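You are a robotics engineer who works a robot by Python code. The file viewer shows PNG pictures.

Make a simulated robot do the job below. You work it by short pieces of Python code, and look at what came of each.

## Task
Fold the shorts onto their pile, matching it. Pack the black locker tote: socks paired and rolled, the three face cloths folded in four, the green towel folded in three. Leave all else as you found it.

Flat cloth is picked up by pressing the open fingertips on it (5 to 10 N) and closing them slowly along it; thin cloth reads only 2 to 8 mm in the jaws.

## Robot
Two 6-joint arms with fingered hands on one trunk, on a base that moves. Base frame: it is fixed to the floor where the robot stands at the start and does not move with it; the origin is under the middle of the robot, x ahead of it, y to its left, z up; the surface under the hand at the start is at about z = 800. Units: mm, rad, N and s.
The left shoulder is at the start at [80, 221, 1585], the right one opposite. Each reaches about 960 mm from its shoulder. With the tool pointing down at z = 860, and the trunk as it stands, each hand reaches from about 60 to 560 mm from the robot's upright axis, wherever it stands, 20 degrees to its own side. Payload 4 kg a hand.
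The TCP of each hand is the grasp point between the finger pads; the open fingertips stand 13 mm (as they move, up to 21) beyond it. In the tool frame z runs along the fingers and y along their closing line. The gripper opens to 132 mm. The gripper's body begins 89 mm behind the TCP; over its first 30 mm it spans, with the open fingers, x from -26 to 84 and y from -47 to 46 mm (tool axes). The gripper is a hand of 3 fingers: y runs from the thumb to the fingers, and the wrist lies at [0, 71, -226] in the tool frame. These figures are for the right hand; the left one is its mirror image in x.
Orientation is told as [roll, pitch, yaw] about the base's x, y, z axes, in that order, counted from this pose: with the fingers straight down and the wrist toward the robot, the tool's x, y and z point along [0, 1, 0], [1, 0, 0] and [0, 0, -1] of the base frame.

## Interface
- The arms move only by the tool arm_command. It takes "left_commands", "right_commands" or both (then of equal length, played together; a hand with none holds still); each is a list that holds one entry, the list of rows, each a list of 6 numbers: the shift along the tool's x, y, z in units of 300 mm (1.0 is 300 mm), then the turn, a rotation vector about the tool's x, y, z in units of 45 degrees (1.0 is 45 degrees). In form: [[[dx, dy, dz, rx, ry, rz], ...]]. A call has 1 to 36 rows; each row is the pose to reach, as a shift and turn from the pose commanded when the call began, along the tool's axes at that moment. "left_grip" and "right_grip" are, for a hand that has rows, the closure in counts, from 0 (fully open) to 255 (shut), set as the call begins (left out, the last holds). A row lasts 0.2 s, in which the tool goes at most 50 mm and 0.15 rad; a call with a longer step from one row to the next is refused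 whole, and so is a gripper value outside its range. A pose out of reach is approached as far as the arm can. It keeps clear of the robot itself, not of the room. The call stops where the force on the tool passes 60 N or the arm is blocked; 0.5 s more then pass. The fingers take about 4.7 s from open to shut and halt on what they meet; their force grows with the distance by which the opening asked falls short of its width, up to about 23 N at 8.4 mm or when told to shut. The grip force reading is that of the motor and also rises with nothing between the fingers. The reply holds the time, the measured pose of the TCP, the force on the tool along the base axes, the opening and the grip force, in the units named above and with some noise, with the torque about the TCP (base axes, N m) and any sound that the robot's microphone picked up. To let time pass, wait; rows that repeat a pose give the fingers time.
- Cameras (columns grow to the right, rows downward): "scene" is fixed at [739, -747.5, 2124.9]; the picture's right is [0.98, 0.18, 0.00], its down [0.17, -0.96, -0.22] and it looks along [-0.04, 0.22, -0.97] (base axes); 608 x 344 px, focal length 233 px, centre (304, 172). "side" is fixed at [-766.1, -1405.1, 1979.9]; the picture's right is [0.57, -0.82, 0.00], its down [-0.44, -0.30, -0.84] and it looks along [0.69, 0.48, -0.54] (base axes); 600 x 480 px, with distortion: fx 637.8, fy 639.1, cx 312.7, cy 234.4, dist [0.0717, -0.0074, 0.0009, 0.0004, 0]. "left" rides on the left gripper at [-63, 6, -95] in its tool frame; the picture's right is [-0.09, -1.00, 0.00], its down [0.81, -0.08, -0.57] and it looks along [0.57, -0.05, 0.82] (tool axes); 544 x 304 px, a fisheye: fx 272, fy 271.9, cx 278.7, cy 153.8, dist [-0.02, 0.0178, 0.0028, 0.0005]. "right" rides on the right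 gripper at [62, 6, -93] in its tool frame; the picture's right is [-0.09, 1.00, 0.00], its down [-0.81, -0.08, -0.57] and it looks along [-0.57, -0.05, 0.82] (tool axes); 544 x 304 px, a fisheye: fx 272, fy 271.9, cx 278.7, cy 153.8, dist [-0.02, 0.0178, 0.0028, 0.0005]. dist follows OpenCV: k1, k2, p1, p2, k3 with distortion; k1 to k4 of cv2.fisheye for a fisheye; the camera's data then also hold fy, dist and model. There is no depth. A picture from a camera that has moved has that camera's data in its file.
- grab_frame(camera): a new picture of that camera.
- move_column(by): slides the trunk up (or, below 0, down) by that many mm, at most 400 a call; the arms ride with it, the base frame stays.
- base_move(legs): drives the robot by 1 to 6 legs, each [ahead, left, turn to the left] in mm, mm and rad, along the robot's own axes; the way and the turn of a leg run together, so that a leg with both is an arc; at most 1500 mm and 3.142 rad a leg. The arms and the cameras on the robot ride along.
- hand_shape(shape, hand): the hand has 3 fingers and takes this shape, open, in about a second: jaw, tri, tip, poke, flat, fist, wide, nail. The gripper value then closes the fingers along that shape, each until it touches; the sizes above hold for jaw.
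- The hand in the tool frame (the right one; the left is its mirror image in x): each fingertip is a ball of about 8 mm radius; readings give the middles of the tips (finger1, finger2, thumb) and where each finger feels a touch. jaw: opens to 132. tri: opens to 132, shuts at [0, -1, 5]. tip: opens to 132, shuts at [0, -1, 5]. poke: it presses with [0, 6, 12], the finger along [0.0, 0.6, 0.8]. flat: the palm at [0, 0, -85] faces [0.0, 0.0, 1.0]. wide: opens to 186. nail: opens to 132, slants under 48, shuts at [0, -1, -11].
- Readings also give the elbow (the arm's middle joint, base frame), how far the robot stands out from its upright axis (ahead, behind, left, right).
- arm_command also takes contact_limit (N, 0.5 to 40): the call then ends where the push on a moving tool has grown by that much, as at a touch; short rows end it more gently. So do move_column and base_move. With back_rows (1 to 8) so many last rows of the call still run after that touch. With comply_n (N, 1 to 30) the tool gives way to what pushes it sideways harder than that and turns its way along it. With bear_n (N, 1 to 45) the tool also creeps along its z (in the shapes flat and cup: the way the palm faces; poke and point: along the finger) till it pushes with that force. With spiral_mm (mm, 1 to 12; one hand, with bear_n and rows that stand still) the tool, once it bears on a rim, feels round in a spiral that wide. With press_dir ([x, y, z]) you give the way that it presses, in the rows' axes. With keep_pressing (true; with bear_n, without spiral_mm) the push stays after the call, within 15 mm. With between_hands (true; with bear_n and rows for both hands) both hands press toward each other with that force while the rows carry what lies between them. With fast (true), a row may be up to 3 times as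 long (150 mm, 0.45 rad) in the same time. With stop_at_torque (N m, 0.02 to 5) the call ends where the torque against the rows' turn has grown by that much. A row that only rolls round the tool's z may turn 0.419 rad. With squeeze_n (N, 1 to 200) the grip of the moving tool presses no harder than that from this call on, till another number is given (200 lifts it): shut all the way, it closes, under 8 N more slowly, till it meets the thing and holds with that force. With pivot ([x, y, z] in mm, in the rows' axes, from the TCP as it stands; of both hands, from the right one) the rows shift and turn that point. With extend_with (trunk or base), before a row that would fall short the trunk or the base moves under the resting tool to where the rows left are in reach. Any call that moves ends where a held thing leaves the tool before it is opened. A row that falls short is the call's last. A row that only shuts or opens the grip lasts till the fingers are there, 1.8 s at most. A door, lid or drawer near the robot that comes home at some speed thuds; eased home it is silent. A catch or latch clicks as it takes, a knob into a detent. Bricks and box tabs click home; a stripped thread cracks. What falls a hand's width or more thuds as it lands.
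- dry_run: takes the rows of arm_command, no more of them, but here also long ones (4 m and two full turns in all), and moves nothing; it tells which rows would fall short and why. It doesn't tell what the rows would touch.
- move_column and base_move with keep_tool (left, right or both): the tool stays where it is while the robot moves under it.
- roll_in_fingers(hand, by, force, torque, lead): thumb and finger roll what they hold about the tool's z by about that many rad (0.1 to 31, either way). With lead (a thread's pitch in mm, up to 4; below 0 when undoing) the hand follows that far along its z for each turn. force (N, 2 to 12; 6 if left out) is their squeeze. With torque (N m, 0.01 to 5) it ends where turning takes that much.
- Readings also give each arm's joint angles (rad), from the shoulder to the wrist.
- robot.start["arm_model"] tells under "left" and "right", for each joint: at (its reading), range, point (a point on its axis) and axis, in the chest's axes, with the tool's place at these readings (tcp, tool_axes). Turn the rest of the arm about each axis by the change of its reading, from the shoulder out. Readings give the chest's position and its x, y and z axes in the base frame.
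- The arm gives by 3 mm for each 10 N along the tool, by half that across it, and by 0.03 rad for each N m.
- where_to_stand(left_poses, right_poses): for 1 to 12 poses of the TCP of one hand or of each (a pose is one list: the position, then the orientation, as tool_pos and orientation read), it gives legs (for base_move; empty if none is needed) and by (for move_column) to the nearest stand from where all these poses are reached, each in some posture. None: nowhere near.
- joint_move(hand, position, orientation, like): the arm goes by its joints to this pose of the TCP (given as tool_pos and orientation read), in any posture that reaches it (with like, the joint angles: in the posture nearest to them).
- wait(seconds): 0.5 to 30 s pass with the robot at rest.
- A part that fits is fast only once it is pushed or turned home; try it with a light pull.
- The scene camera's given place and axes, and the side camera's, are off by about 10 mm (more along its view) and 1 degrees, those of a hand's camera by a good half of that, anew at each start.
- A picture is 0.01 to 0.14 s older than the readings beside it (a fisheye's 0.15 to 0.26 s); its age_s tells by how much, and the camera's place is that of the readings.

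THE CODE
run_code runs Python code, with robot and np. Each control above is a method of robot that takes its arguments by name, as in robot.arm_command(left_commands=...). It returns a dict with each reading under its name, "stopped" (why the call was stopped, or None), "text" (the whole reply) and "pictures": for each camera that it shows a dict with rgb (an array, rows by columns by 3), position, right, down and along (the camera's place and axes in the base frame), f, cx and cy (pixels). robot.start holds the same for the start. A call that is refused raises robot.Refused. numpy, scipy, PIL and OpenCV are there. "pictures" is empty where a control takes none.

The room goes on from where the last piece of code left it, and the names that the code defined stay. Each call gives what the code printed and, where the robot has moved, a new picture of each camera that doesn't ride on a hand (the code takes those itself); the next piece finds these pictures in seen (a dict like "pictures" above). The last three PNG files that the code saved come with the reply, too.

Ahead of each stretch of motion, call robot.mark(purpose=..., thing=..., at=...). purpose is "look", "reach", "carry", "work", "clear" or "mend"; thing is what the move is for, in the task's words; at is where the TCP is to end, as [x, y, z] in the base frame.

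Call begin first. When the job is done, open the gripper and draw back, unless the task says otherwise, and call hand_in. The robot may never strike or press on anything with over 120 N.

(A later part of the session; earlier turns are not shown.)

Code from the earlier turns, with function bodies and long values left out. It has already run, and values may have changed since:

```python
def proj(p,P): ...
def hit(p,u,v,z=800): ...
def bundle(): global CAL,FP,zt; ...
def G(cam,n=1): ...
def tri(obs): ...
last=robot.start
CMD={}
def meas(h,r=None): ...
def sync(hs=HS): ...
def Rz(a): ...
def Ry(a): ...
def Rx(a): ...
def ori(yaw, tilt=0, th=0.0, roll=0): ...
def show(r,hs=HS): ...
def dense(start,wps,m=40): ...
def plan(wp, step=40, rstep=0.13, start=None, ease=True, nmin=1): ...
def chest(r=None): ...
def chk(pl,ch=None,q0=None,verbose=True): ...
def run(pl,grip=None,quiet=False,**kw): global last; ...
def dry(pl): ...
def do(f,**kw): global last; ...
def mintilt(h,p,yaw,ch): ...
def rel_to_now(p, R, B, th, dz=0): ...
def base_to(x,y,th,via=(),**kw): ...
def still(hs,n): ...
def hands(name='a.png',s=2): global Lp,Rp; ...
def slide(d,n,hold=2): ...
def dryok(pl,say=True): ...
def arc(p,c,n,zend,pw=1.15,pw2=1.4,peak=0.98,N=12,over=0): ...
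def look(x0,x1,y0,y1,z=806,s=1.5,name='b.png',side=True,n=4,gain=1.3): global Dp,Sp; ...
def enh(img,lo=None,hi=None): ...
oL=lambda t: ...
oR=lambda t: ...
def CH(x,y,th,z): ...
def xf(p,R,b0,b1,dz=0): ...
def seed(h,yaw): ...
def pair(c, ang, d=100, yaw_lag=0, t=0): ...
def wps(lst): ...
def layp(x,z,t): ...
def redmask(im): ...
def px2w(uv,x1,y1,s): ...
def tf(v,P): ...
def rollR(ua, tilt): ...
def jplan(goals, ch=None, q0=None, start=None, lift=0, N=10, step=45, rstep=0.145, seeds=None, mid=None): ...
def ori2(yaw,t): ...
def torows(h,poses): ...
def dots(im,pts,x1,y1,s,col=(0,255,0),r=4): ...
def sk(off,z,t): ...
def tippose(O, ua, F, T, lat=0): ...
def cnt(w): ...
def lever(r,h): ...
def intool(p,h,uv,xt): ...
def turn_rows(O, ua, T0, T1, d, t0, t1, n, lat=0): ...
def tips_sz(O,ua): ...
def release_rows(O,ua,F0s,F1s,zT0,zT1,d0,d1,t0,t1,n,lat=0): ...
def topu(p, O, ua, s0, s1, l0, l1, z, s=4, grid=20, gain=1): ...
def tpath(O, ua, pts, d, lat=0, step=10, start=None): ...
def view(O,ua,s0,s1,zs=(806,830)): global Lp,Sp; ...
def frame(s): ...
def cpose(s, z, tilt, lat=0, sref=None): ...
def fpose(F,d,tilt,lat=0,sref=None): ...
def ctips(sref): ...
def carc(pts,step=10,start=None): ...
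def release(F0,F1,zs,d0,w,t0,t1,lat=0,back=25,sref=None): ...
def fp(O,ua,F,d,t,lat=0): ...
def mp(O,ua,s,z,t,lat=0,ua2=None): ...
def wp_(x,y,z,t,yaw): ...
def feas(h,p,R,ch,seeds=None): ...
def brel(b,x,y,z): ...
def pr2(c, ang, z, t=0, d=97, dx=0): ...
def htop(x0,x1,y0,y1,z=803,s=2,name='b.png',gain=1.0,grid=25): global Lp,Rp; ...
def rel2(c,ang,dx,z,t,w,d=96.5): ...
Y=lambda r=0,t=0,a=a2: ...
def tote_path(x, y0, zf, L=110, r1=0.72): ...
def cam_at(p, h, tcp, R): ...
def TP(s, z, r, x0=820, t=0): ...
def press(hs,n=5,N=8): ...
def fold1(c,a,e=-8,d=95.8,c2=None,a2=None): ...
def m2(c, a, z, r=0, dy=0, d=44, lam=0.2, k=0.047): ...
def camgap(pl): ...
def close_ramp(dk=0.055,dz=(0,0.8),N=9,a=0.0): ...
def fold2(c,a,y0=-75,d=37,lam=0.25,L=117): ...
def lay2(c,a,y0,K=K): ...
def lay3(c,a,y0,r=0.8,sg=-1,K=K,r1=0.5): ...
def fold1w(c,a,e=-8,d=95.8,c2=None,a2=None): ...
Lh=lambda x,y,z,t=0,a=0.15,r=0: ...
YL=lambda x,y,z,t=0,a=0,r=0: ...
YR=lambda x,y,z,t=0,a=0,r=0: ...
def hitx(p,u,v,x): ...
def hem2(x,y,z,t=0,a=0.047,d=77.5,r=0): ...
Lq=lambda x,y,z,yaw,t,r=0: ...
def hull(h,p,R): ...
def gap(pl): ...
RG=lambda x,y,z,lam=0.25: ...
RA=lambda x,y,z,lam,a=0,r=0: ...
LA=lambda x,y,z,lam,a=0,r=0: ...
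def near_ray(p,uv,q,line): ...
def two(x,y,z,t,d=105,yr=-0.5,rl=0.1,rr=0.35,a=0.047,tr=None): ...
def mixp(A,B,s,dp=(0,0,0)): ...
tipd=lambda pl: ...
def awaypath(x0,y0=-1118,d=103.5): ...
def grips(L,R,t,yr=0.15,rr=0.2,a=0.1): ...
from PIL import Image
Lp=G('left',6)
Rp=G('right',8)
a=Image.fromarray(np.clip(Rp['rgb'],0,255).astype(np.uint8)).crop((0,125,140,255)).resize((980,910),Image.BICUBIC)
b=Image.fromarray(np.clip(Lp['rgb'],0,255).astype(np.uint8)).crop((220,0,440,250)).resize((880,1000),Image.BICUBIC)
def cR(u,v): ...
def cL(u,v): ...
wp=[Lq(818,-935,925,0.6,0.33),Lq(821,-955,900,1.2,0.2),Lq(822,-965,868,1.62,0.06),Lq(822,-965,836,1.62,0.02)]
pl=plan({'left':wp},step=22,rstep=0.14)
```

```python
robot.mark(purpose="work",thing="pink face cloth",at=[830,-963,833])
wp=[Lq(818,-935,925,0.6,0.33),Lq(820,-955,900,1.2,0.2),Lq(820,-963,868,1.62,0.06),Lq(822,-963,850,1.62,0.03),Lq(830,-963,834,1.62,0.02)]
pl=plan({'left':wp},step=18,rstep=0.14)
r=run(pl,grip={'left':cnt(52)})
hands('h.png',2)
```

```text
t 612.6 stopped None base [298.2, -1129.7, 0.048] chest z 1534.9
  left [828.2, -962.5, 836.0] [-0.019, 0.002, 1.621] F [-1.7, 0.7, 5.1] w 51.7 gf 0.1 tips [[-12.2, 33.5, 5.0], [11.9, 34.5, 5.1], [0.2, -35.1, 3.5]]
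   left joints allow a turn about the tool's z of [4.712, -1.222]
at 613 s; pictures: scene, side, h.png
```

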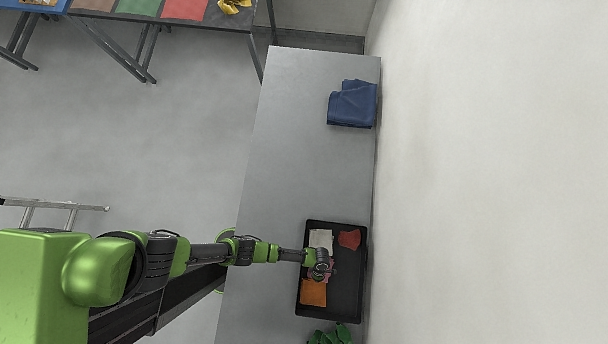

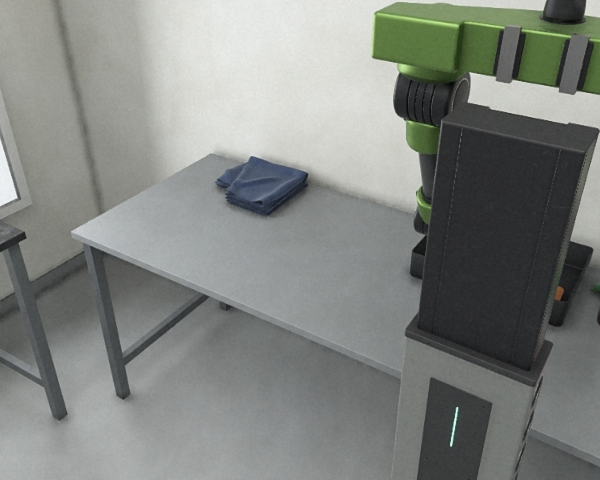

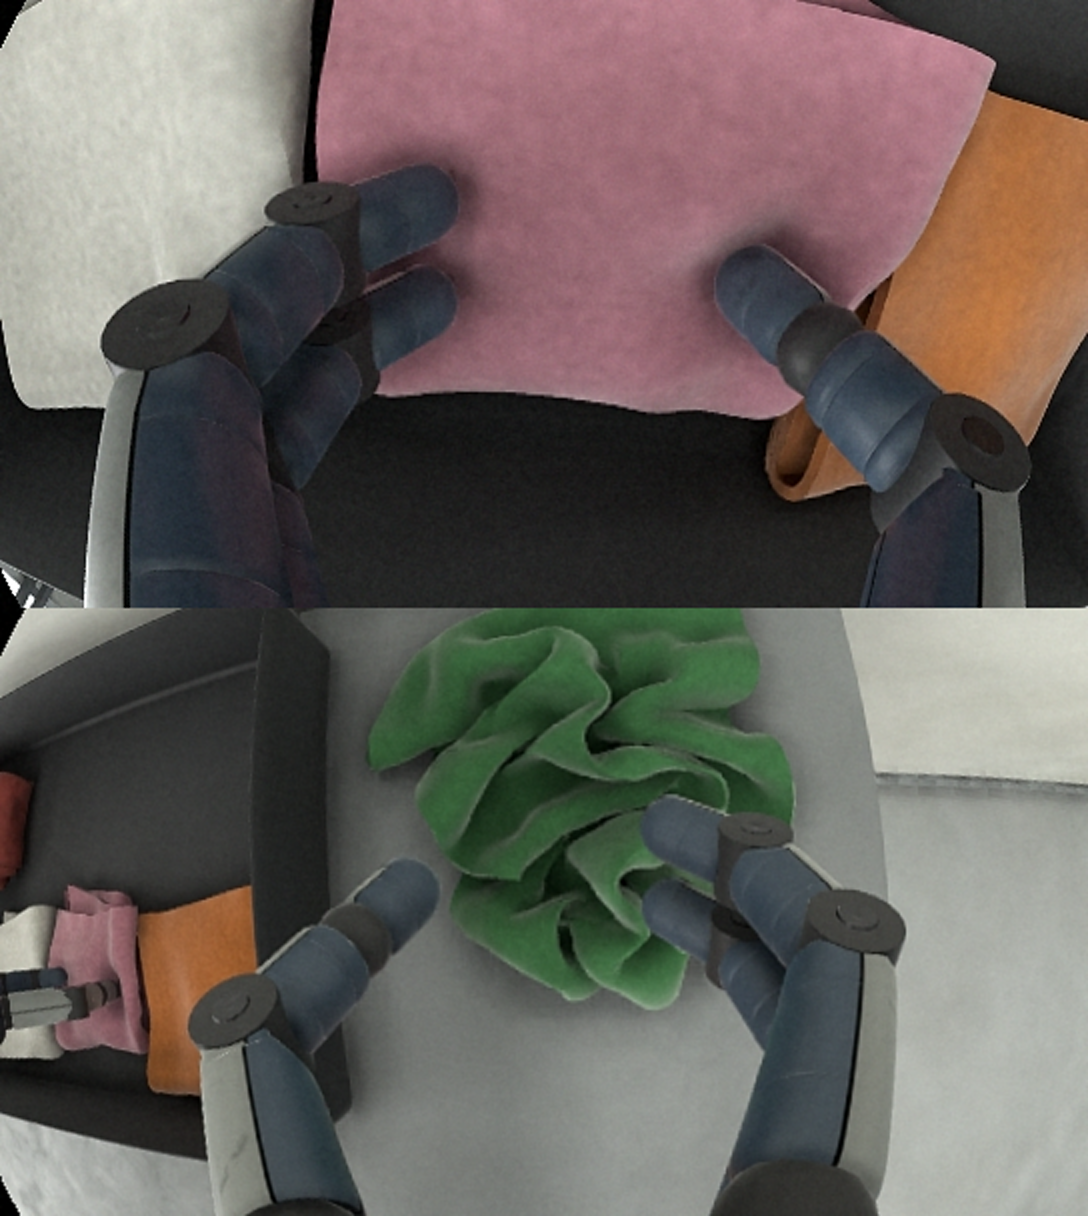

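```python
Lp=G('left',6); Rp=G('right',8)
a=Image.fromarray(np.clip(Rp['rgb'],0,255).astype(np.uint8)).crop((0,125,140,255)).resize((980,910),Image.BICUBIC); a.save('a.png')
for uv in [(190,197),(250,196),(330,205),(385,208),(497,32),(165,2)]:
    print(uv,hit(Lp,*uv,z=820).round())
for nm,r_ in [('2nd corner',(233,97)),('top corner',(200,180)),('near-left',(232,674)),('near-right',(490,680)),('mid',(350,655))]:
    print(nm,hit(Rp,*cR(*r_),z=819).round())
print(last['left_ft_torque'],last['left_wrist_force'], [ (k,last[k]) for k in last if 'touch' in k])
```

```text
(190, 197) [ 775. -914.  820.]
(250, 196) [ 781. -947.  820.]
(330, 205) [ 780. -991.  820.]
(385, 208) [  780. -1025.   820.]
(497, 32) [  891. -1049.   820.]
(165, 2) [ 873. -905.  820.]
2nd corner [ 910. -924.  819.]
top corner [ 891. -909.  819.]
near-left [ 772. -906.  819.]
near-right [  782. -1010.   819.]
mid [ 782. -959.  819.]
[-0.03, -0.14, 0.01] [-1.7, 0.7, 5.1] []
at 613 s; pictures: a.png
```

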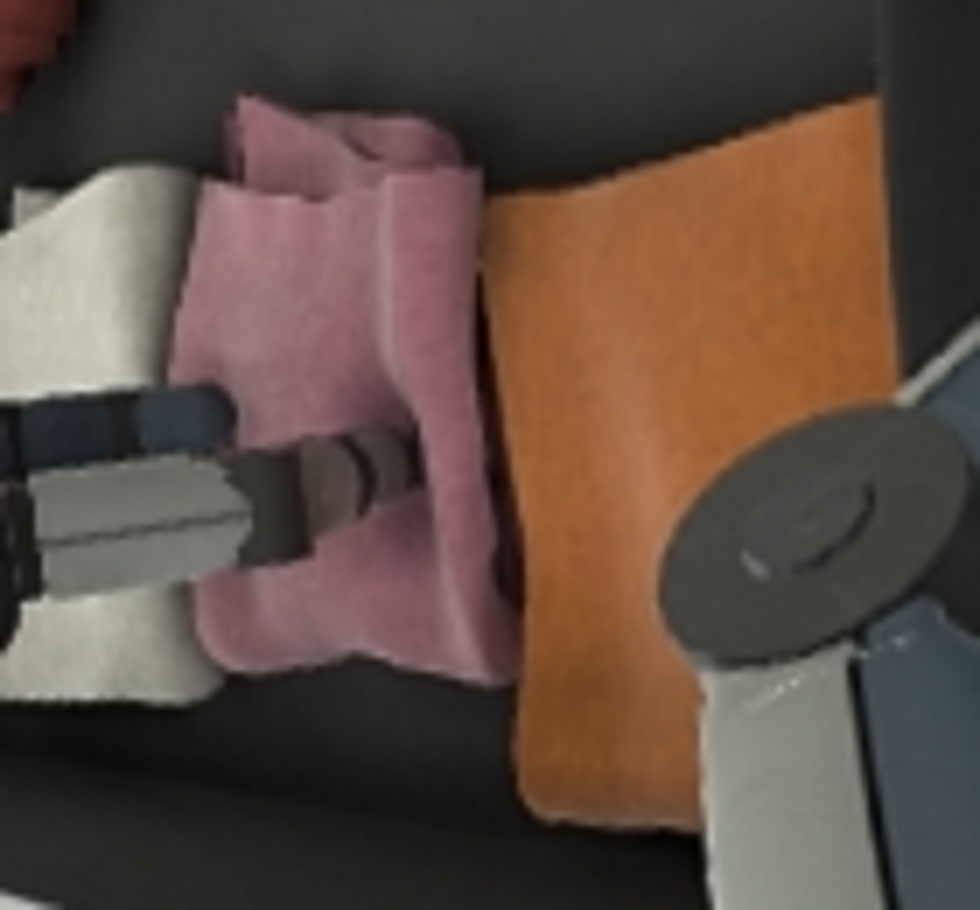

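```python
p,R=CMD['left']
pl={'left':[(p+[4,0,0.3],R),(p+[8,0,0.5],R),(p+[11,0,0.8],R)]}
r=run(pl,quiet=True); print(last['left_tool_pos'],last['left_wrist_force'])
robot.mark(purpose="clear",thing="pink face cloth",at=[790,-965,950])
pl=plan({'left':[Lq(838,-963,860,1.62,0.03),Lq(820,-963,910,1.62,0.1),Lq(790,-965,950,1.62,0.2)]},step=35)
r=run(pl)
hands('h.png',2)
look(650,1120,-1250,-680,z=815,s=2,side=False)
```

```text
[838.9, -962.5, 835.9] [-2.8, 0.2, 4.1]
t 615.7 stopped None base [298.3, -1129.7, 0.048] chest z 1534.8
  left [788.8, -963.9, 949.8] [-0.197, 0.005, 1.623] F [-0.1, 0.1, -1.2] w 50.9 gf 0.0 tips [[-12.2, 33.5, 5.0], [11.9, 34.5, 5.1], [0.4, -34.7, 4.7]]
   left joints allow a turn about the tool's z of [0.873, -1.222]
at 616 s; pictures: scene, side, h.png, b.png
```

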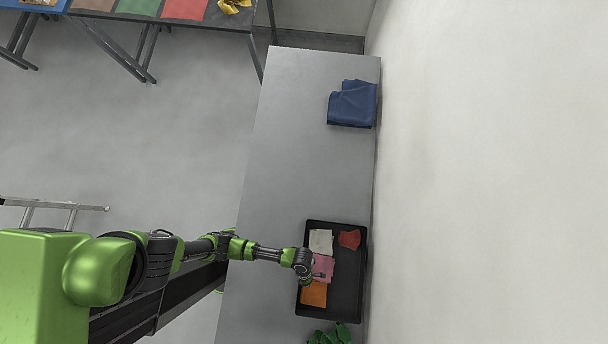

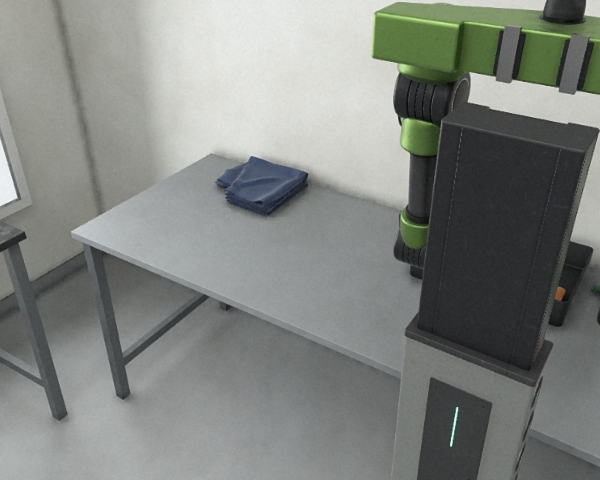

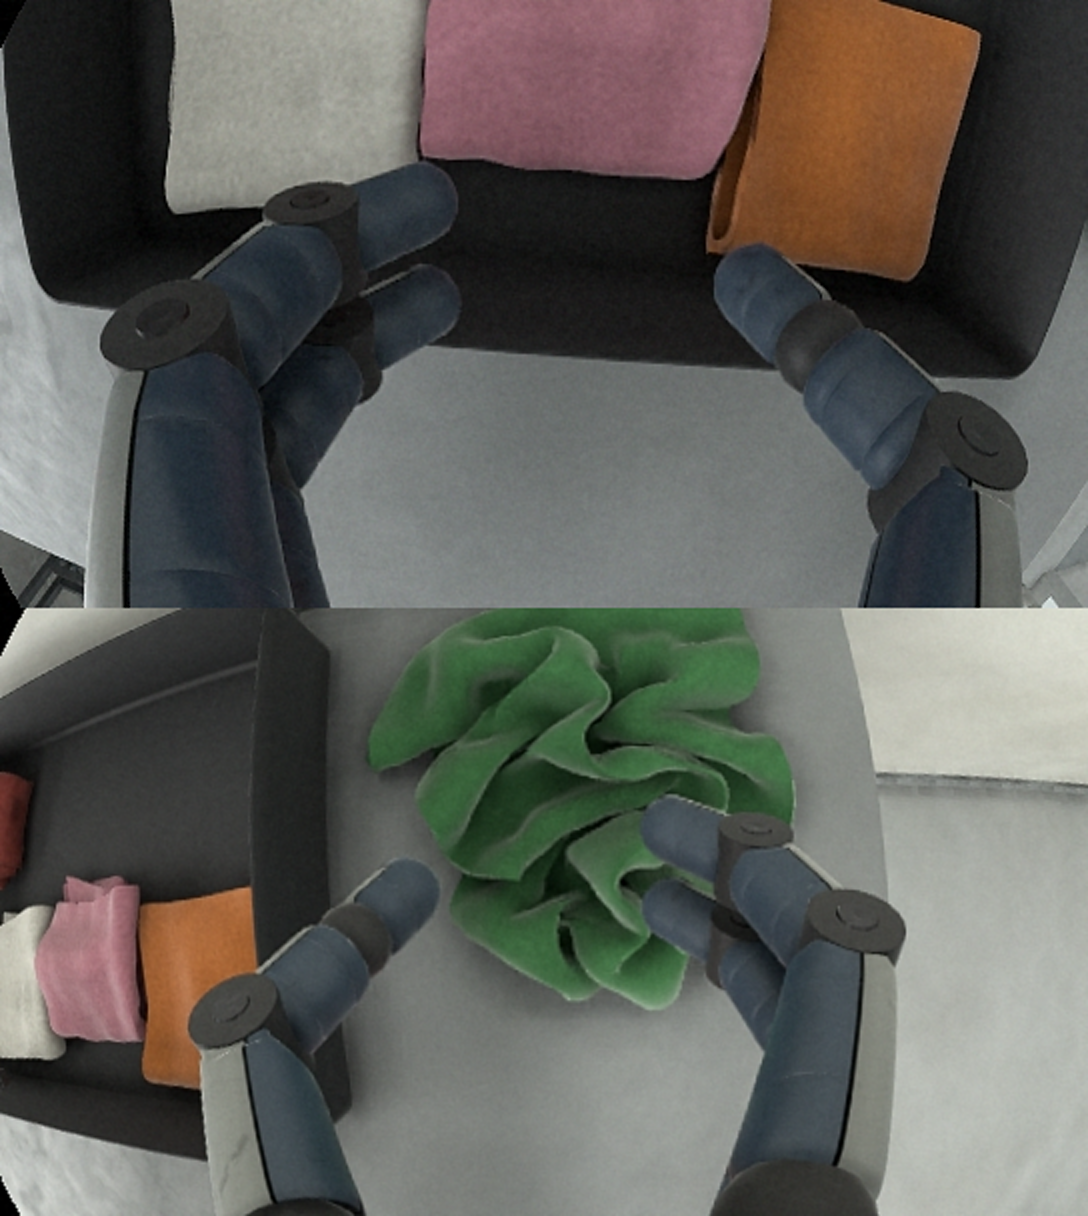

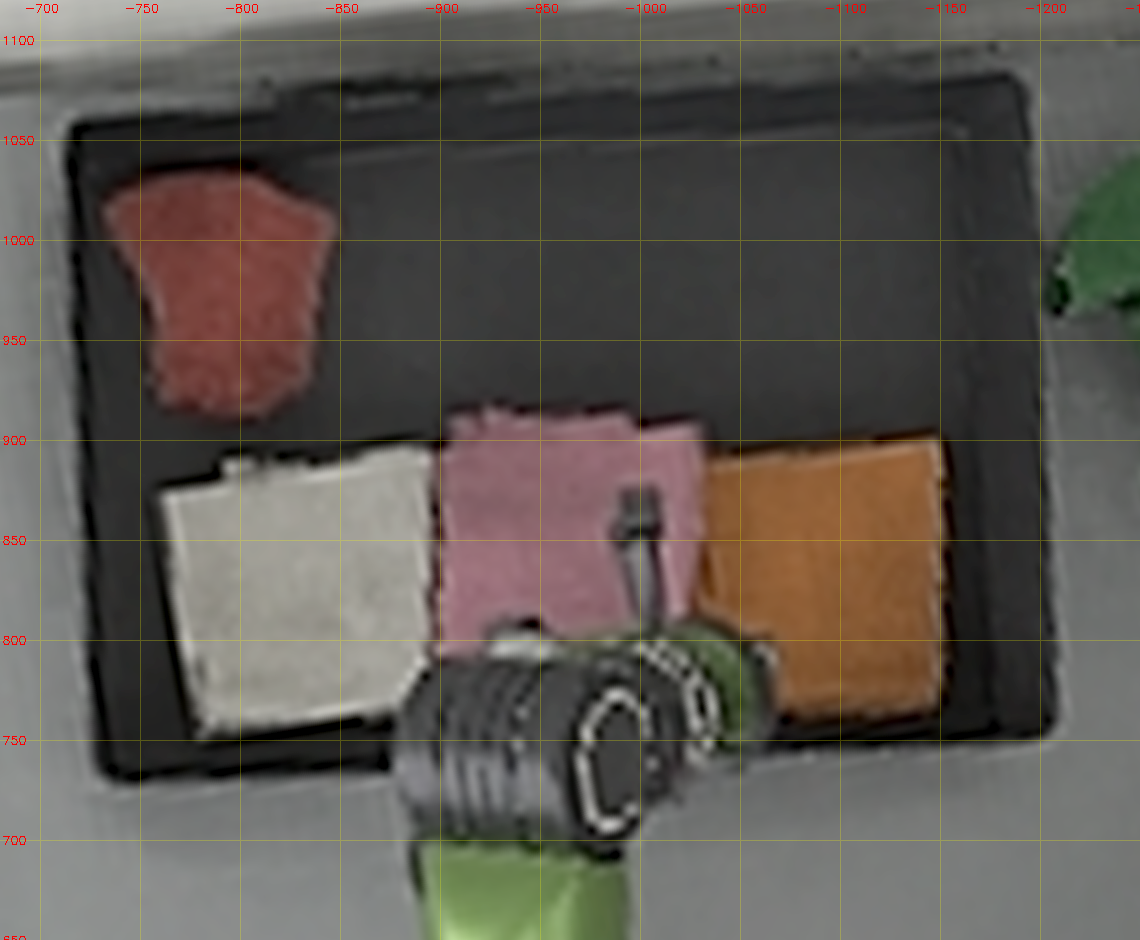

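```python
Rp=G('right',12); Rp0=Rp
im=Image.fromarray(np.clip(Rp['rgb'],0,255).astype(np.uint8))
im.crop((0,125,140,255)).resize((840,780),Image.BICUBIC).save('a.png')
g=np.clip((Rp['rgb'].astype(float)/255)**0.8*1.25*255,0,255).astype(np.uint8)
Image.fromarray(g).crop((170,0,410,215)).resize((1440,1290),Image.LANCZOS).save('b.png')
```

```text
at 616 s; pictures: a.png, b.png
```

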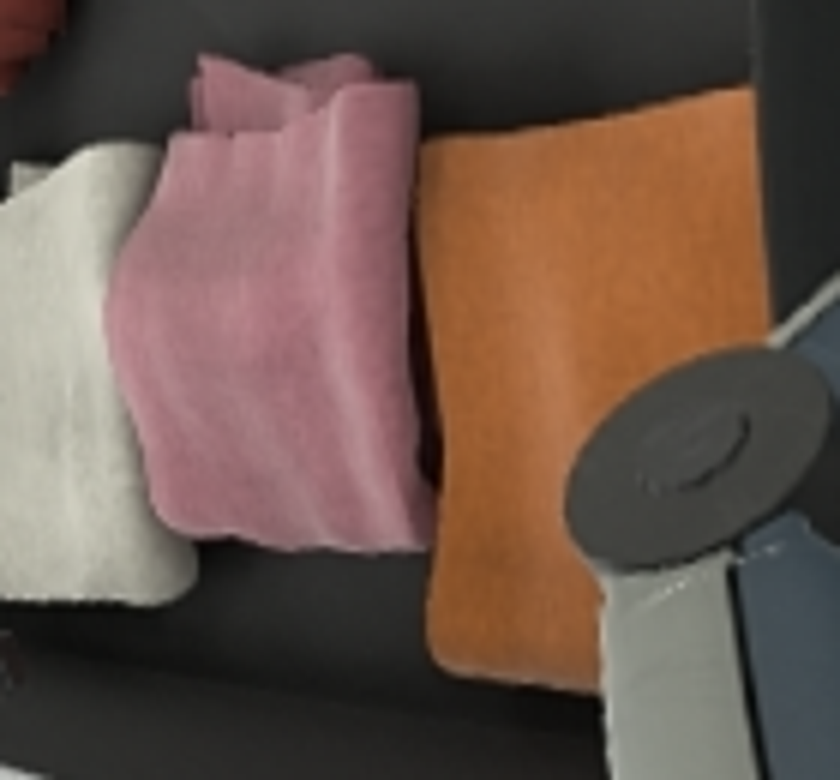

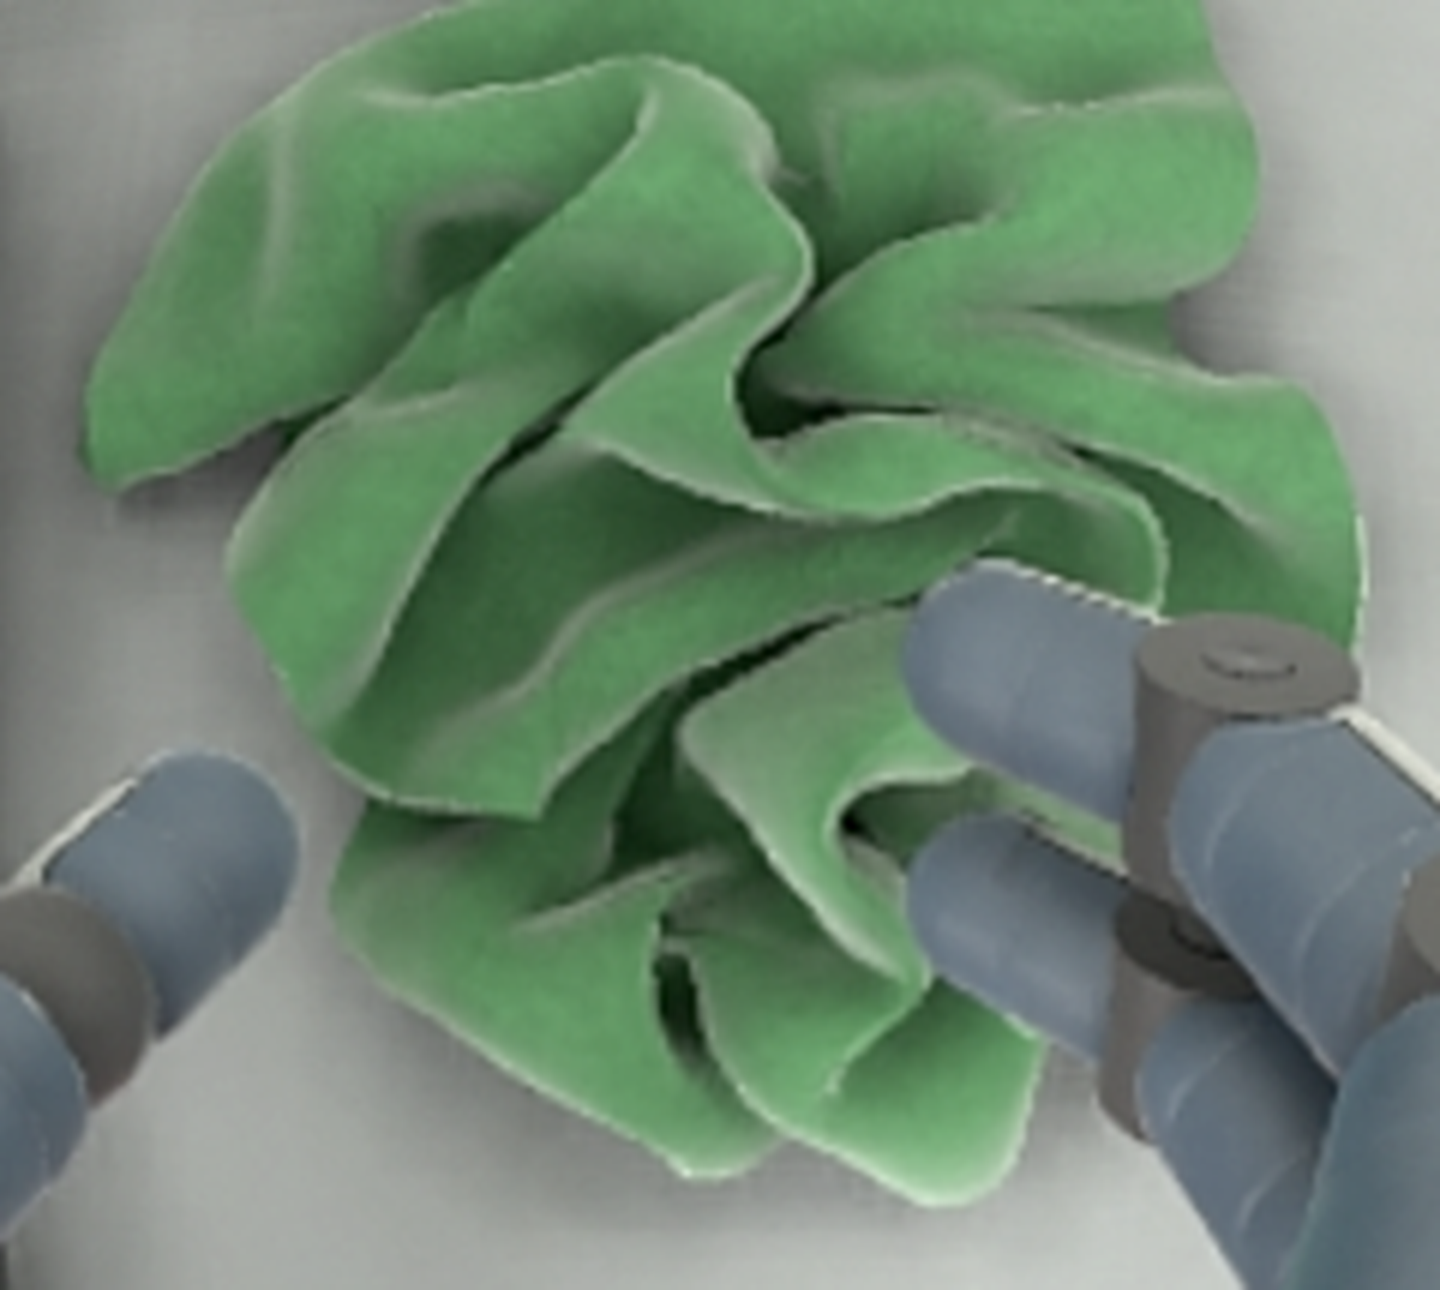

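```python
Sp=G('scene',12); Dp=G('side',12); Lp=G('left',6)
def gam(p,g=0.8,k=1.2): return Image.fromarray(np.clip((p['rgb'].astype(float)/255)**g*k*255,0,255).astype(np.uint8))
gam(Sp).crop((295,310,365,344)).resize((1260,612),Image.LANCZOS).save('a.png')
gam(Dp).crop((540,250,600,360)).resize((480,880),Image.LANCZOS).save('b.png')
def cz(u,v): return (170+u/6,v/6)
for nm,uv in [('C1',(540,818)),('C2',(562,432)),('tip',(110,490)),('n1',(690,1175)),('n2',(950,1205)),('k',(925,985))]:
    for z in (810,835,860):
        P=hit(Rp0,*cz(*uv),z=z); s=proj(Sp,P); print(nm,z,P.round(),'scene crop',((np.array(s).ravel()[:2]-[295,310])*18).round())
```

```text
C1 810 [  898. -1301.   810.] scene crop [449. 543.]
C1 835 [  897. -1304.   835.] scene crop [448. 599.]
C1 860 [  895. -1307.   860.] scene crop [446. 658.]
C2 810 [  973. -1307.   810.] scene crop [714. 618.]
C2 835 [  965. -1309.   835.] scene crop [696. 670.]
C2 860 [  957. -1311.   860.] scene crop [677. 724.]
tip 810 [  967. -1214.   810.] scene crop [744. 248.]
tip 835 [  960. -1224.   835.] scene crop [724. 322.]
tip 860 [  953. -1234.   860.] scene crop [703. 399.]
n1 810 [  830. -1328.   810.] scene crop [192. 601.]
n1 835 [  835. -1329.   835.] scene crop [207. 653.]
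n1 860 [  839. -1329.   860.] scene crop [222. 709.]
n2 810 [  823. -1377.   810.] scene crop [136. 795.]
n2 835 [  828. -1374.   835.] scene crop [154. 836.]
n2 860 [  833. -1370.   860.] scene crop [173. 879.]
k 810 [  865. -1373.   810.] scene crop [290. 808.]
k 835 [  867. -1370.   835.] scene crop [298. 848.]
k 860 [  868. -1366.   860.] scene crop [307. 890.]
at 616 s; pictures: a.png, b.png
```

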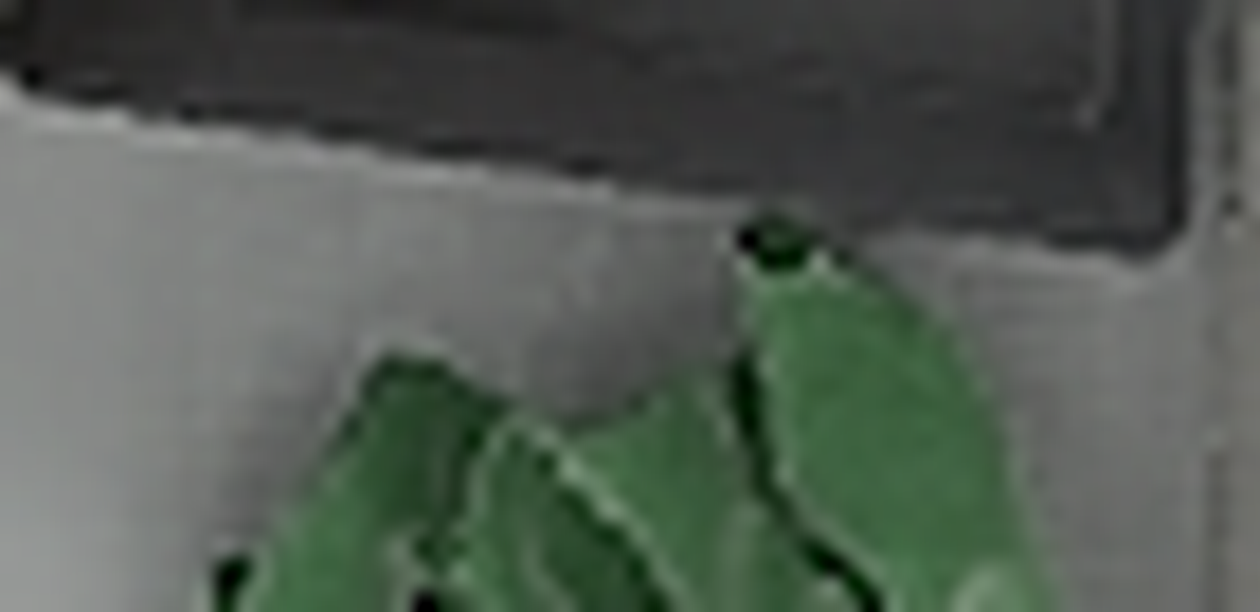

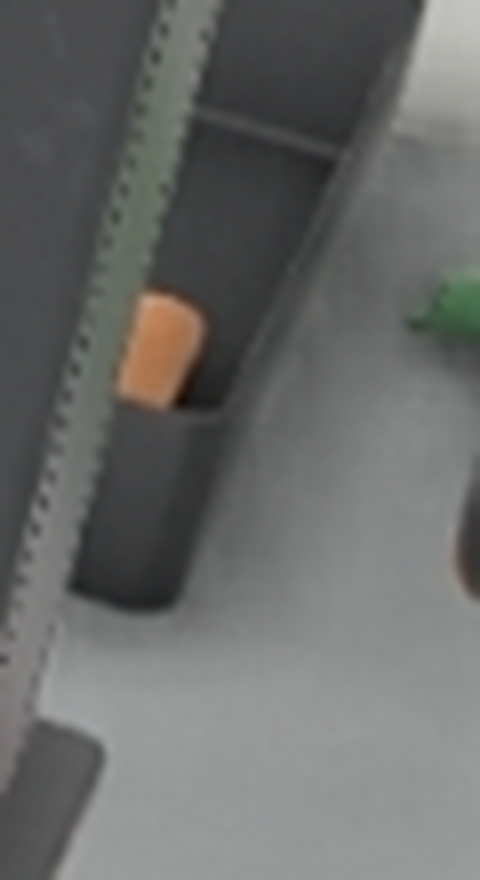

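```python
robot.mark(purpose="reach",thing="green towel",at=[910,-1300,850])
pl=plan({'right':[YR(915,-1295,918,0.36,0.05)]},step=30)
chk(pl)
r=run(pl,grip={'right':cnt(44)})
Rp1=G('right',10)
gam(Rp1,0.8,1.2).resize((1632,912),Image.LANCZOS).save('a.png')
```

```text
right n 4 maxerr [0.01 0.  ] bad [] margins [1.69 1.18 0.91 2.06 0.64 1.77] maxdq 0.13 wrist xmax 839.0 elbow zmin 1162.0 min|q5| 1.35
t 617.0 stopped None base [298.3, -1129.7, 0.048] chest z 1534.8
  right [914.6, -1295.1, 917.8] [0.363, -0.007, -1.524] F [0.3, -0.5, -0.6] w 44.2 gf 0.1 tips [[11.7, 29.5, 4.8], [-12.0, 29.8, 5.2], [-0.8, -30.9, 3.5]]
   right joints allow a turn about the tool's z of [1.396, -4.712]
at 617 s; pictures: scene, side, a.png
```

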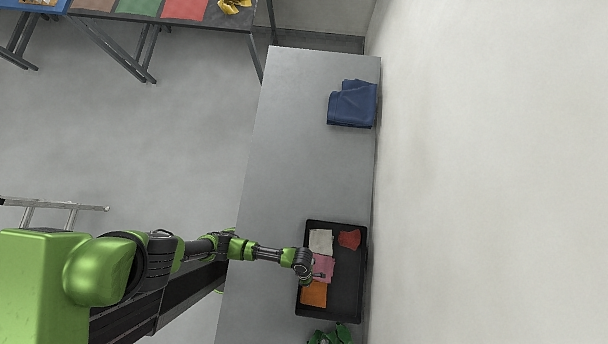

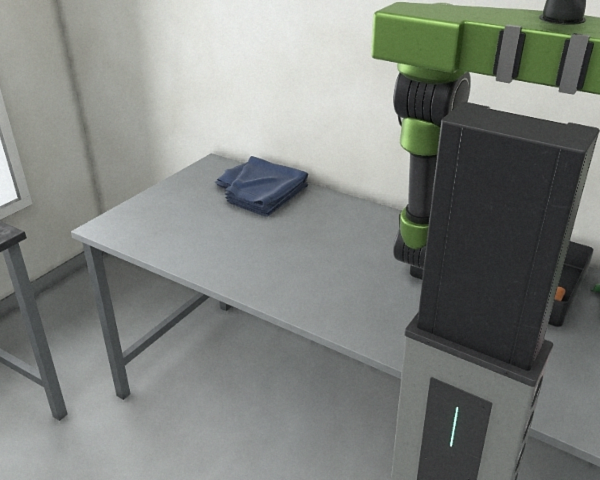

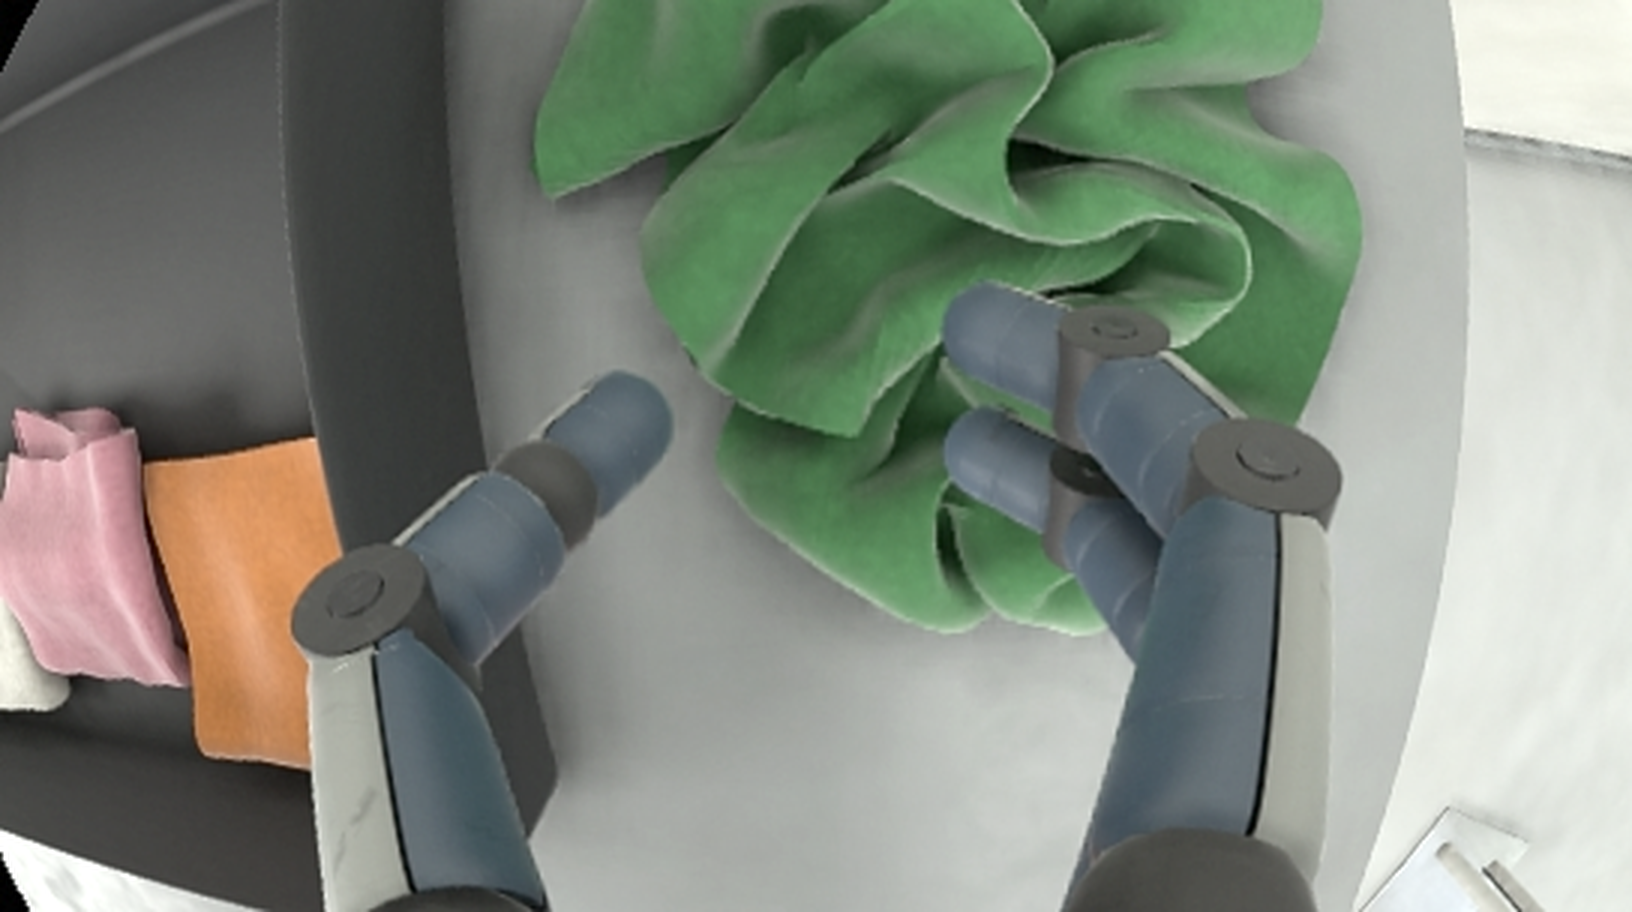

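```python
def c3(u,v): return (u/3,v/3)
for nm,a_,b_ in [('C1',(540,818),(856,436)),('C2',(562,432),(888,178)),('tip',(116,492),(553,197)),('edge bend',(320,742),(705,375)),('left bulge',(228,565),(643,240)),('n1',(700,1175),(945,630)),('fork',(665,945),(948,497)),('sbend',(750,435),(1012,190)),('under',(365,800),(738,403)),('crease',(612,862),(885,462))]:
    print(nm,tri([(Rp0,cz(*a_)),(Rp1,c3(*b_))]).round())
gam(Rp1,0.8,1.2).crop((205,40,350,185)).resize((1160,1160),Image.LANCZOS).save('a.png')
```

```text
C1 [  896. -1304.   840.]
C2 [  958. -1311.   857.]
tip [  963. -1221.   824.]
edge bend [  911. -1264.   831.]
left bulge [  948. -1243.   817.]
n1 [  832. -1329.   823.]
fork [  875. -1326.   830.]
sbend [  957. -1341.   856.]
under [  902. -1270.   821.]
crease [  888. -1313.   833.]
at 617 s; pictures: a.png
```

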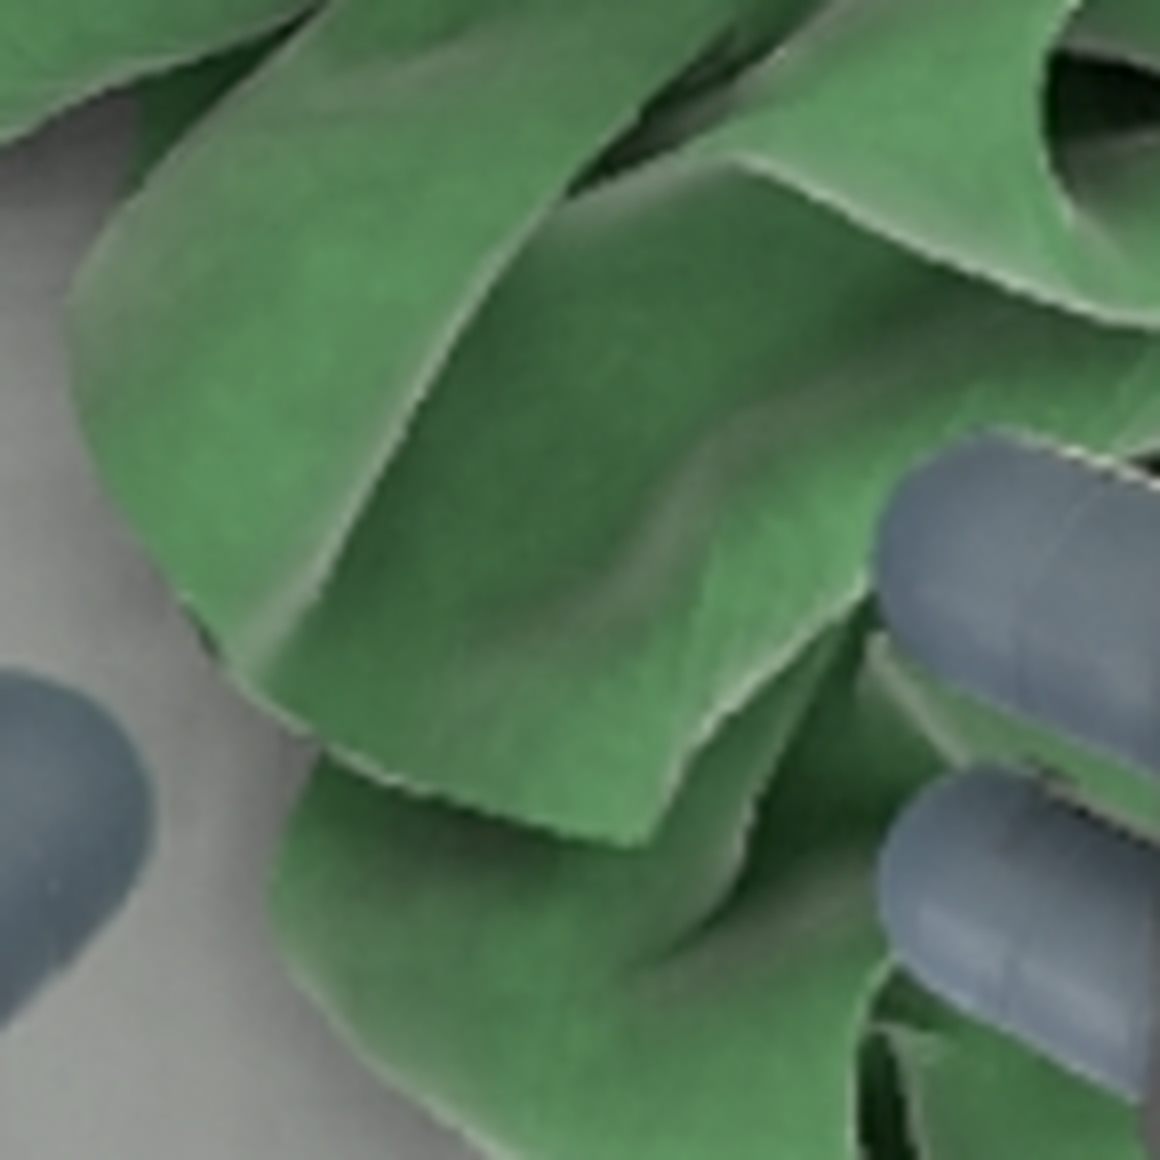

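```python
print(np.allclose(Lh(0,0,0,0.8,0.15)[1],ori(0,0.8,0.15)))
def PZ(x,y,z,t,a=0.0,yaw=0,r=0): return (np.array([x,y,z],float),ori(yaw,t,a,r))
def tipsW(P,w):
    p,R=P; h=w/2+8
    return [(p+R@np.array(v)).round() for v in ([12,h,5],[-12,h,5],[0,-h,4])]
goal=PZ(885,-1301,872,0.8,0.2)
print(tipsW(goal,34))
wp=[PZ(900,-1298,905,0.55,0.1,-0.85),goal]
pl=plan({'right':wp},step=25,rstep=0.145)
chk(pl); print(dryok(pl))
# feasibility of high hangs
for z in (1200,1300,1380,1450):
    for t in (1.0,1.3,1.57):
        print(z,t,[feas('right',(x,-1200,z),ori(0,t,0.05),chest())[0] for x in (650,750,850)])
```

```text
True
[array([  903., -1285.,   886.]), array([  908., -1309.,   886.]), array([  871., -1304.,   851.])]
right n 14 maxerr [0. 0.] bad [] margins [1.77 1.21 1.18 2.12 0.45 1.82] maxdq 0.12 wrist xmax 839.0 elbow zmin 1163.0 min|q5| 1.34
True
1200 1.0 [(46.6, -0.0, 2), (37.9, -0.0, 4), (22.0, -0.0, 4)]
1200 1.3 [(34.3, -0.0, 2), (0.0, -0.06, 2), (0.0, -0.27, 2)]
1200 1.57 [(0.0, -0.06, 2), (0.0, -0.16, 2), (0.0, -0.33, 2)]
1300 1.0 [(162.3, -0.0, 2), (164.2, -0.0, 2), (151.6, -0.0, 4)]
1300 1.3 [(126.3, -0.0, 2), (50.8, -0.0, 2), (0.0, -0.03, 4)]
1300 1.57 [(95.6, -0.0, 2), (40.4, -0.0, 2), (0.0, -0.13, 2)]
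1380 1.0 [(280.8, -0.0, 2), (283.7, -0.0, 2), (283.8, -0.0, 2)]
1380 1.3 [(165.1, -0.0, 2), (103.9, -0.0, 2), (89.1, -0.0, 4)]
1380 1.57 [(170.9, -0.0, 2), (111.0, -0.0, 2), (0.0, -0.03, 2)]
1450 1.0 [(229.1, -0.0, 2), (289.6, -0.0, 4), (314.0, -0.0, 4)]
1450 1.3 [(214.2, -0.0, 2), (190.6, -0.0, 2), (181.6, -0.0, 2)]
1450 1.57 [(180.3, -0.0, 2), (102.9, -0.0, 2), (18.9, -0.0, 2)]
at 617 s; pictures: scene, side
```

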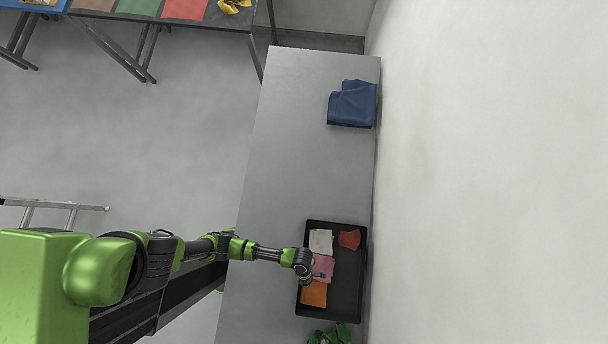

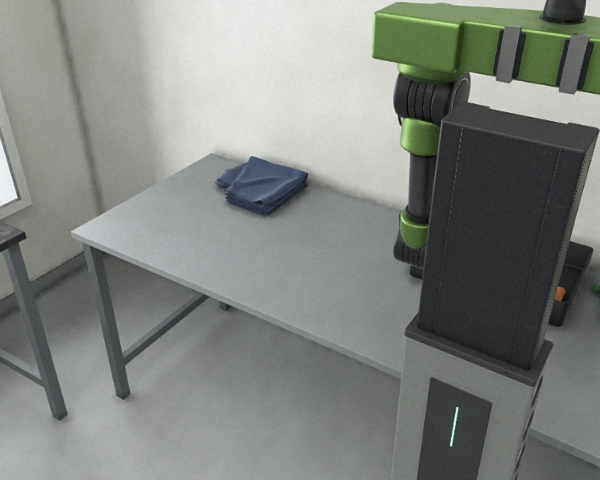

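```python
robot.mark(purpose="reach",thing="green towel",at=[915,-1296,848])
r=run(pl,grip={'right':cnt(34)})
Rp2=G('right',10)
im=gam(Rp2,0.8,1.2).resize((1632,912),Image.LANCZOS)
from PIL import ImageDraw
d=ImageDraw.Draw(im)
for P in [(896,-1304,840),(911,-1264,831),(958,-1311,857),(963,-1221,824)]:
    u,v=np.array(proj(Rp2,np.array(P,float))).ravel()[:2]*3; d.ellipse([u-4,v-4,u+4,v+4],outline='red')
im.save('a.png')
```

```text
t 620.2 stopped None base [298.3, -1129.7, 0.048] chest z 1534.8
  right [884.5, -1300.9, 871.9] [-0.005, -0.798, 0.202] F [0.4, -1.4, -1.4] w 35.0 gf 0.0 tips [[12.2, 24.9, 4.1], [-11.7, 24.6, 4.8], [-0.1, -27.8, 3.8]]
   right joints allow a turn about the tool's z of [3.142, -2.618]
at 620 s; pictures: scene, side, a.png
```

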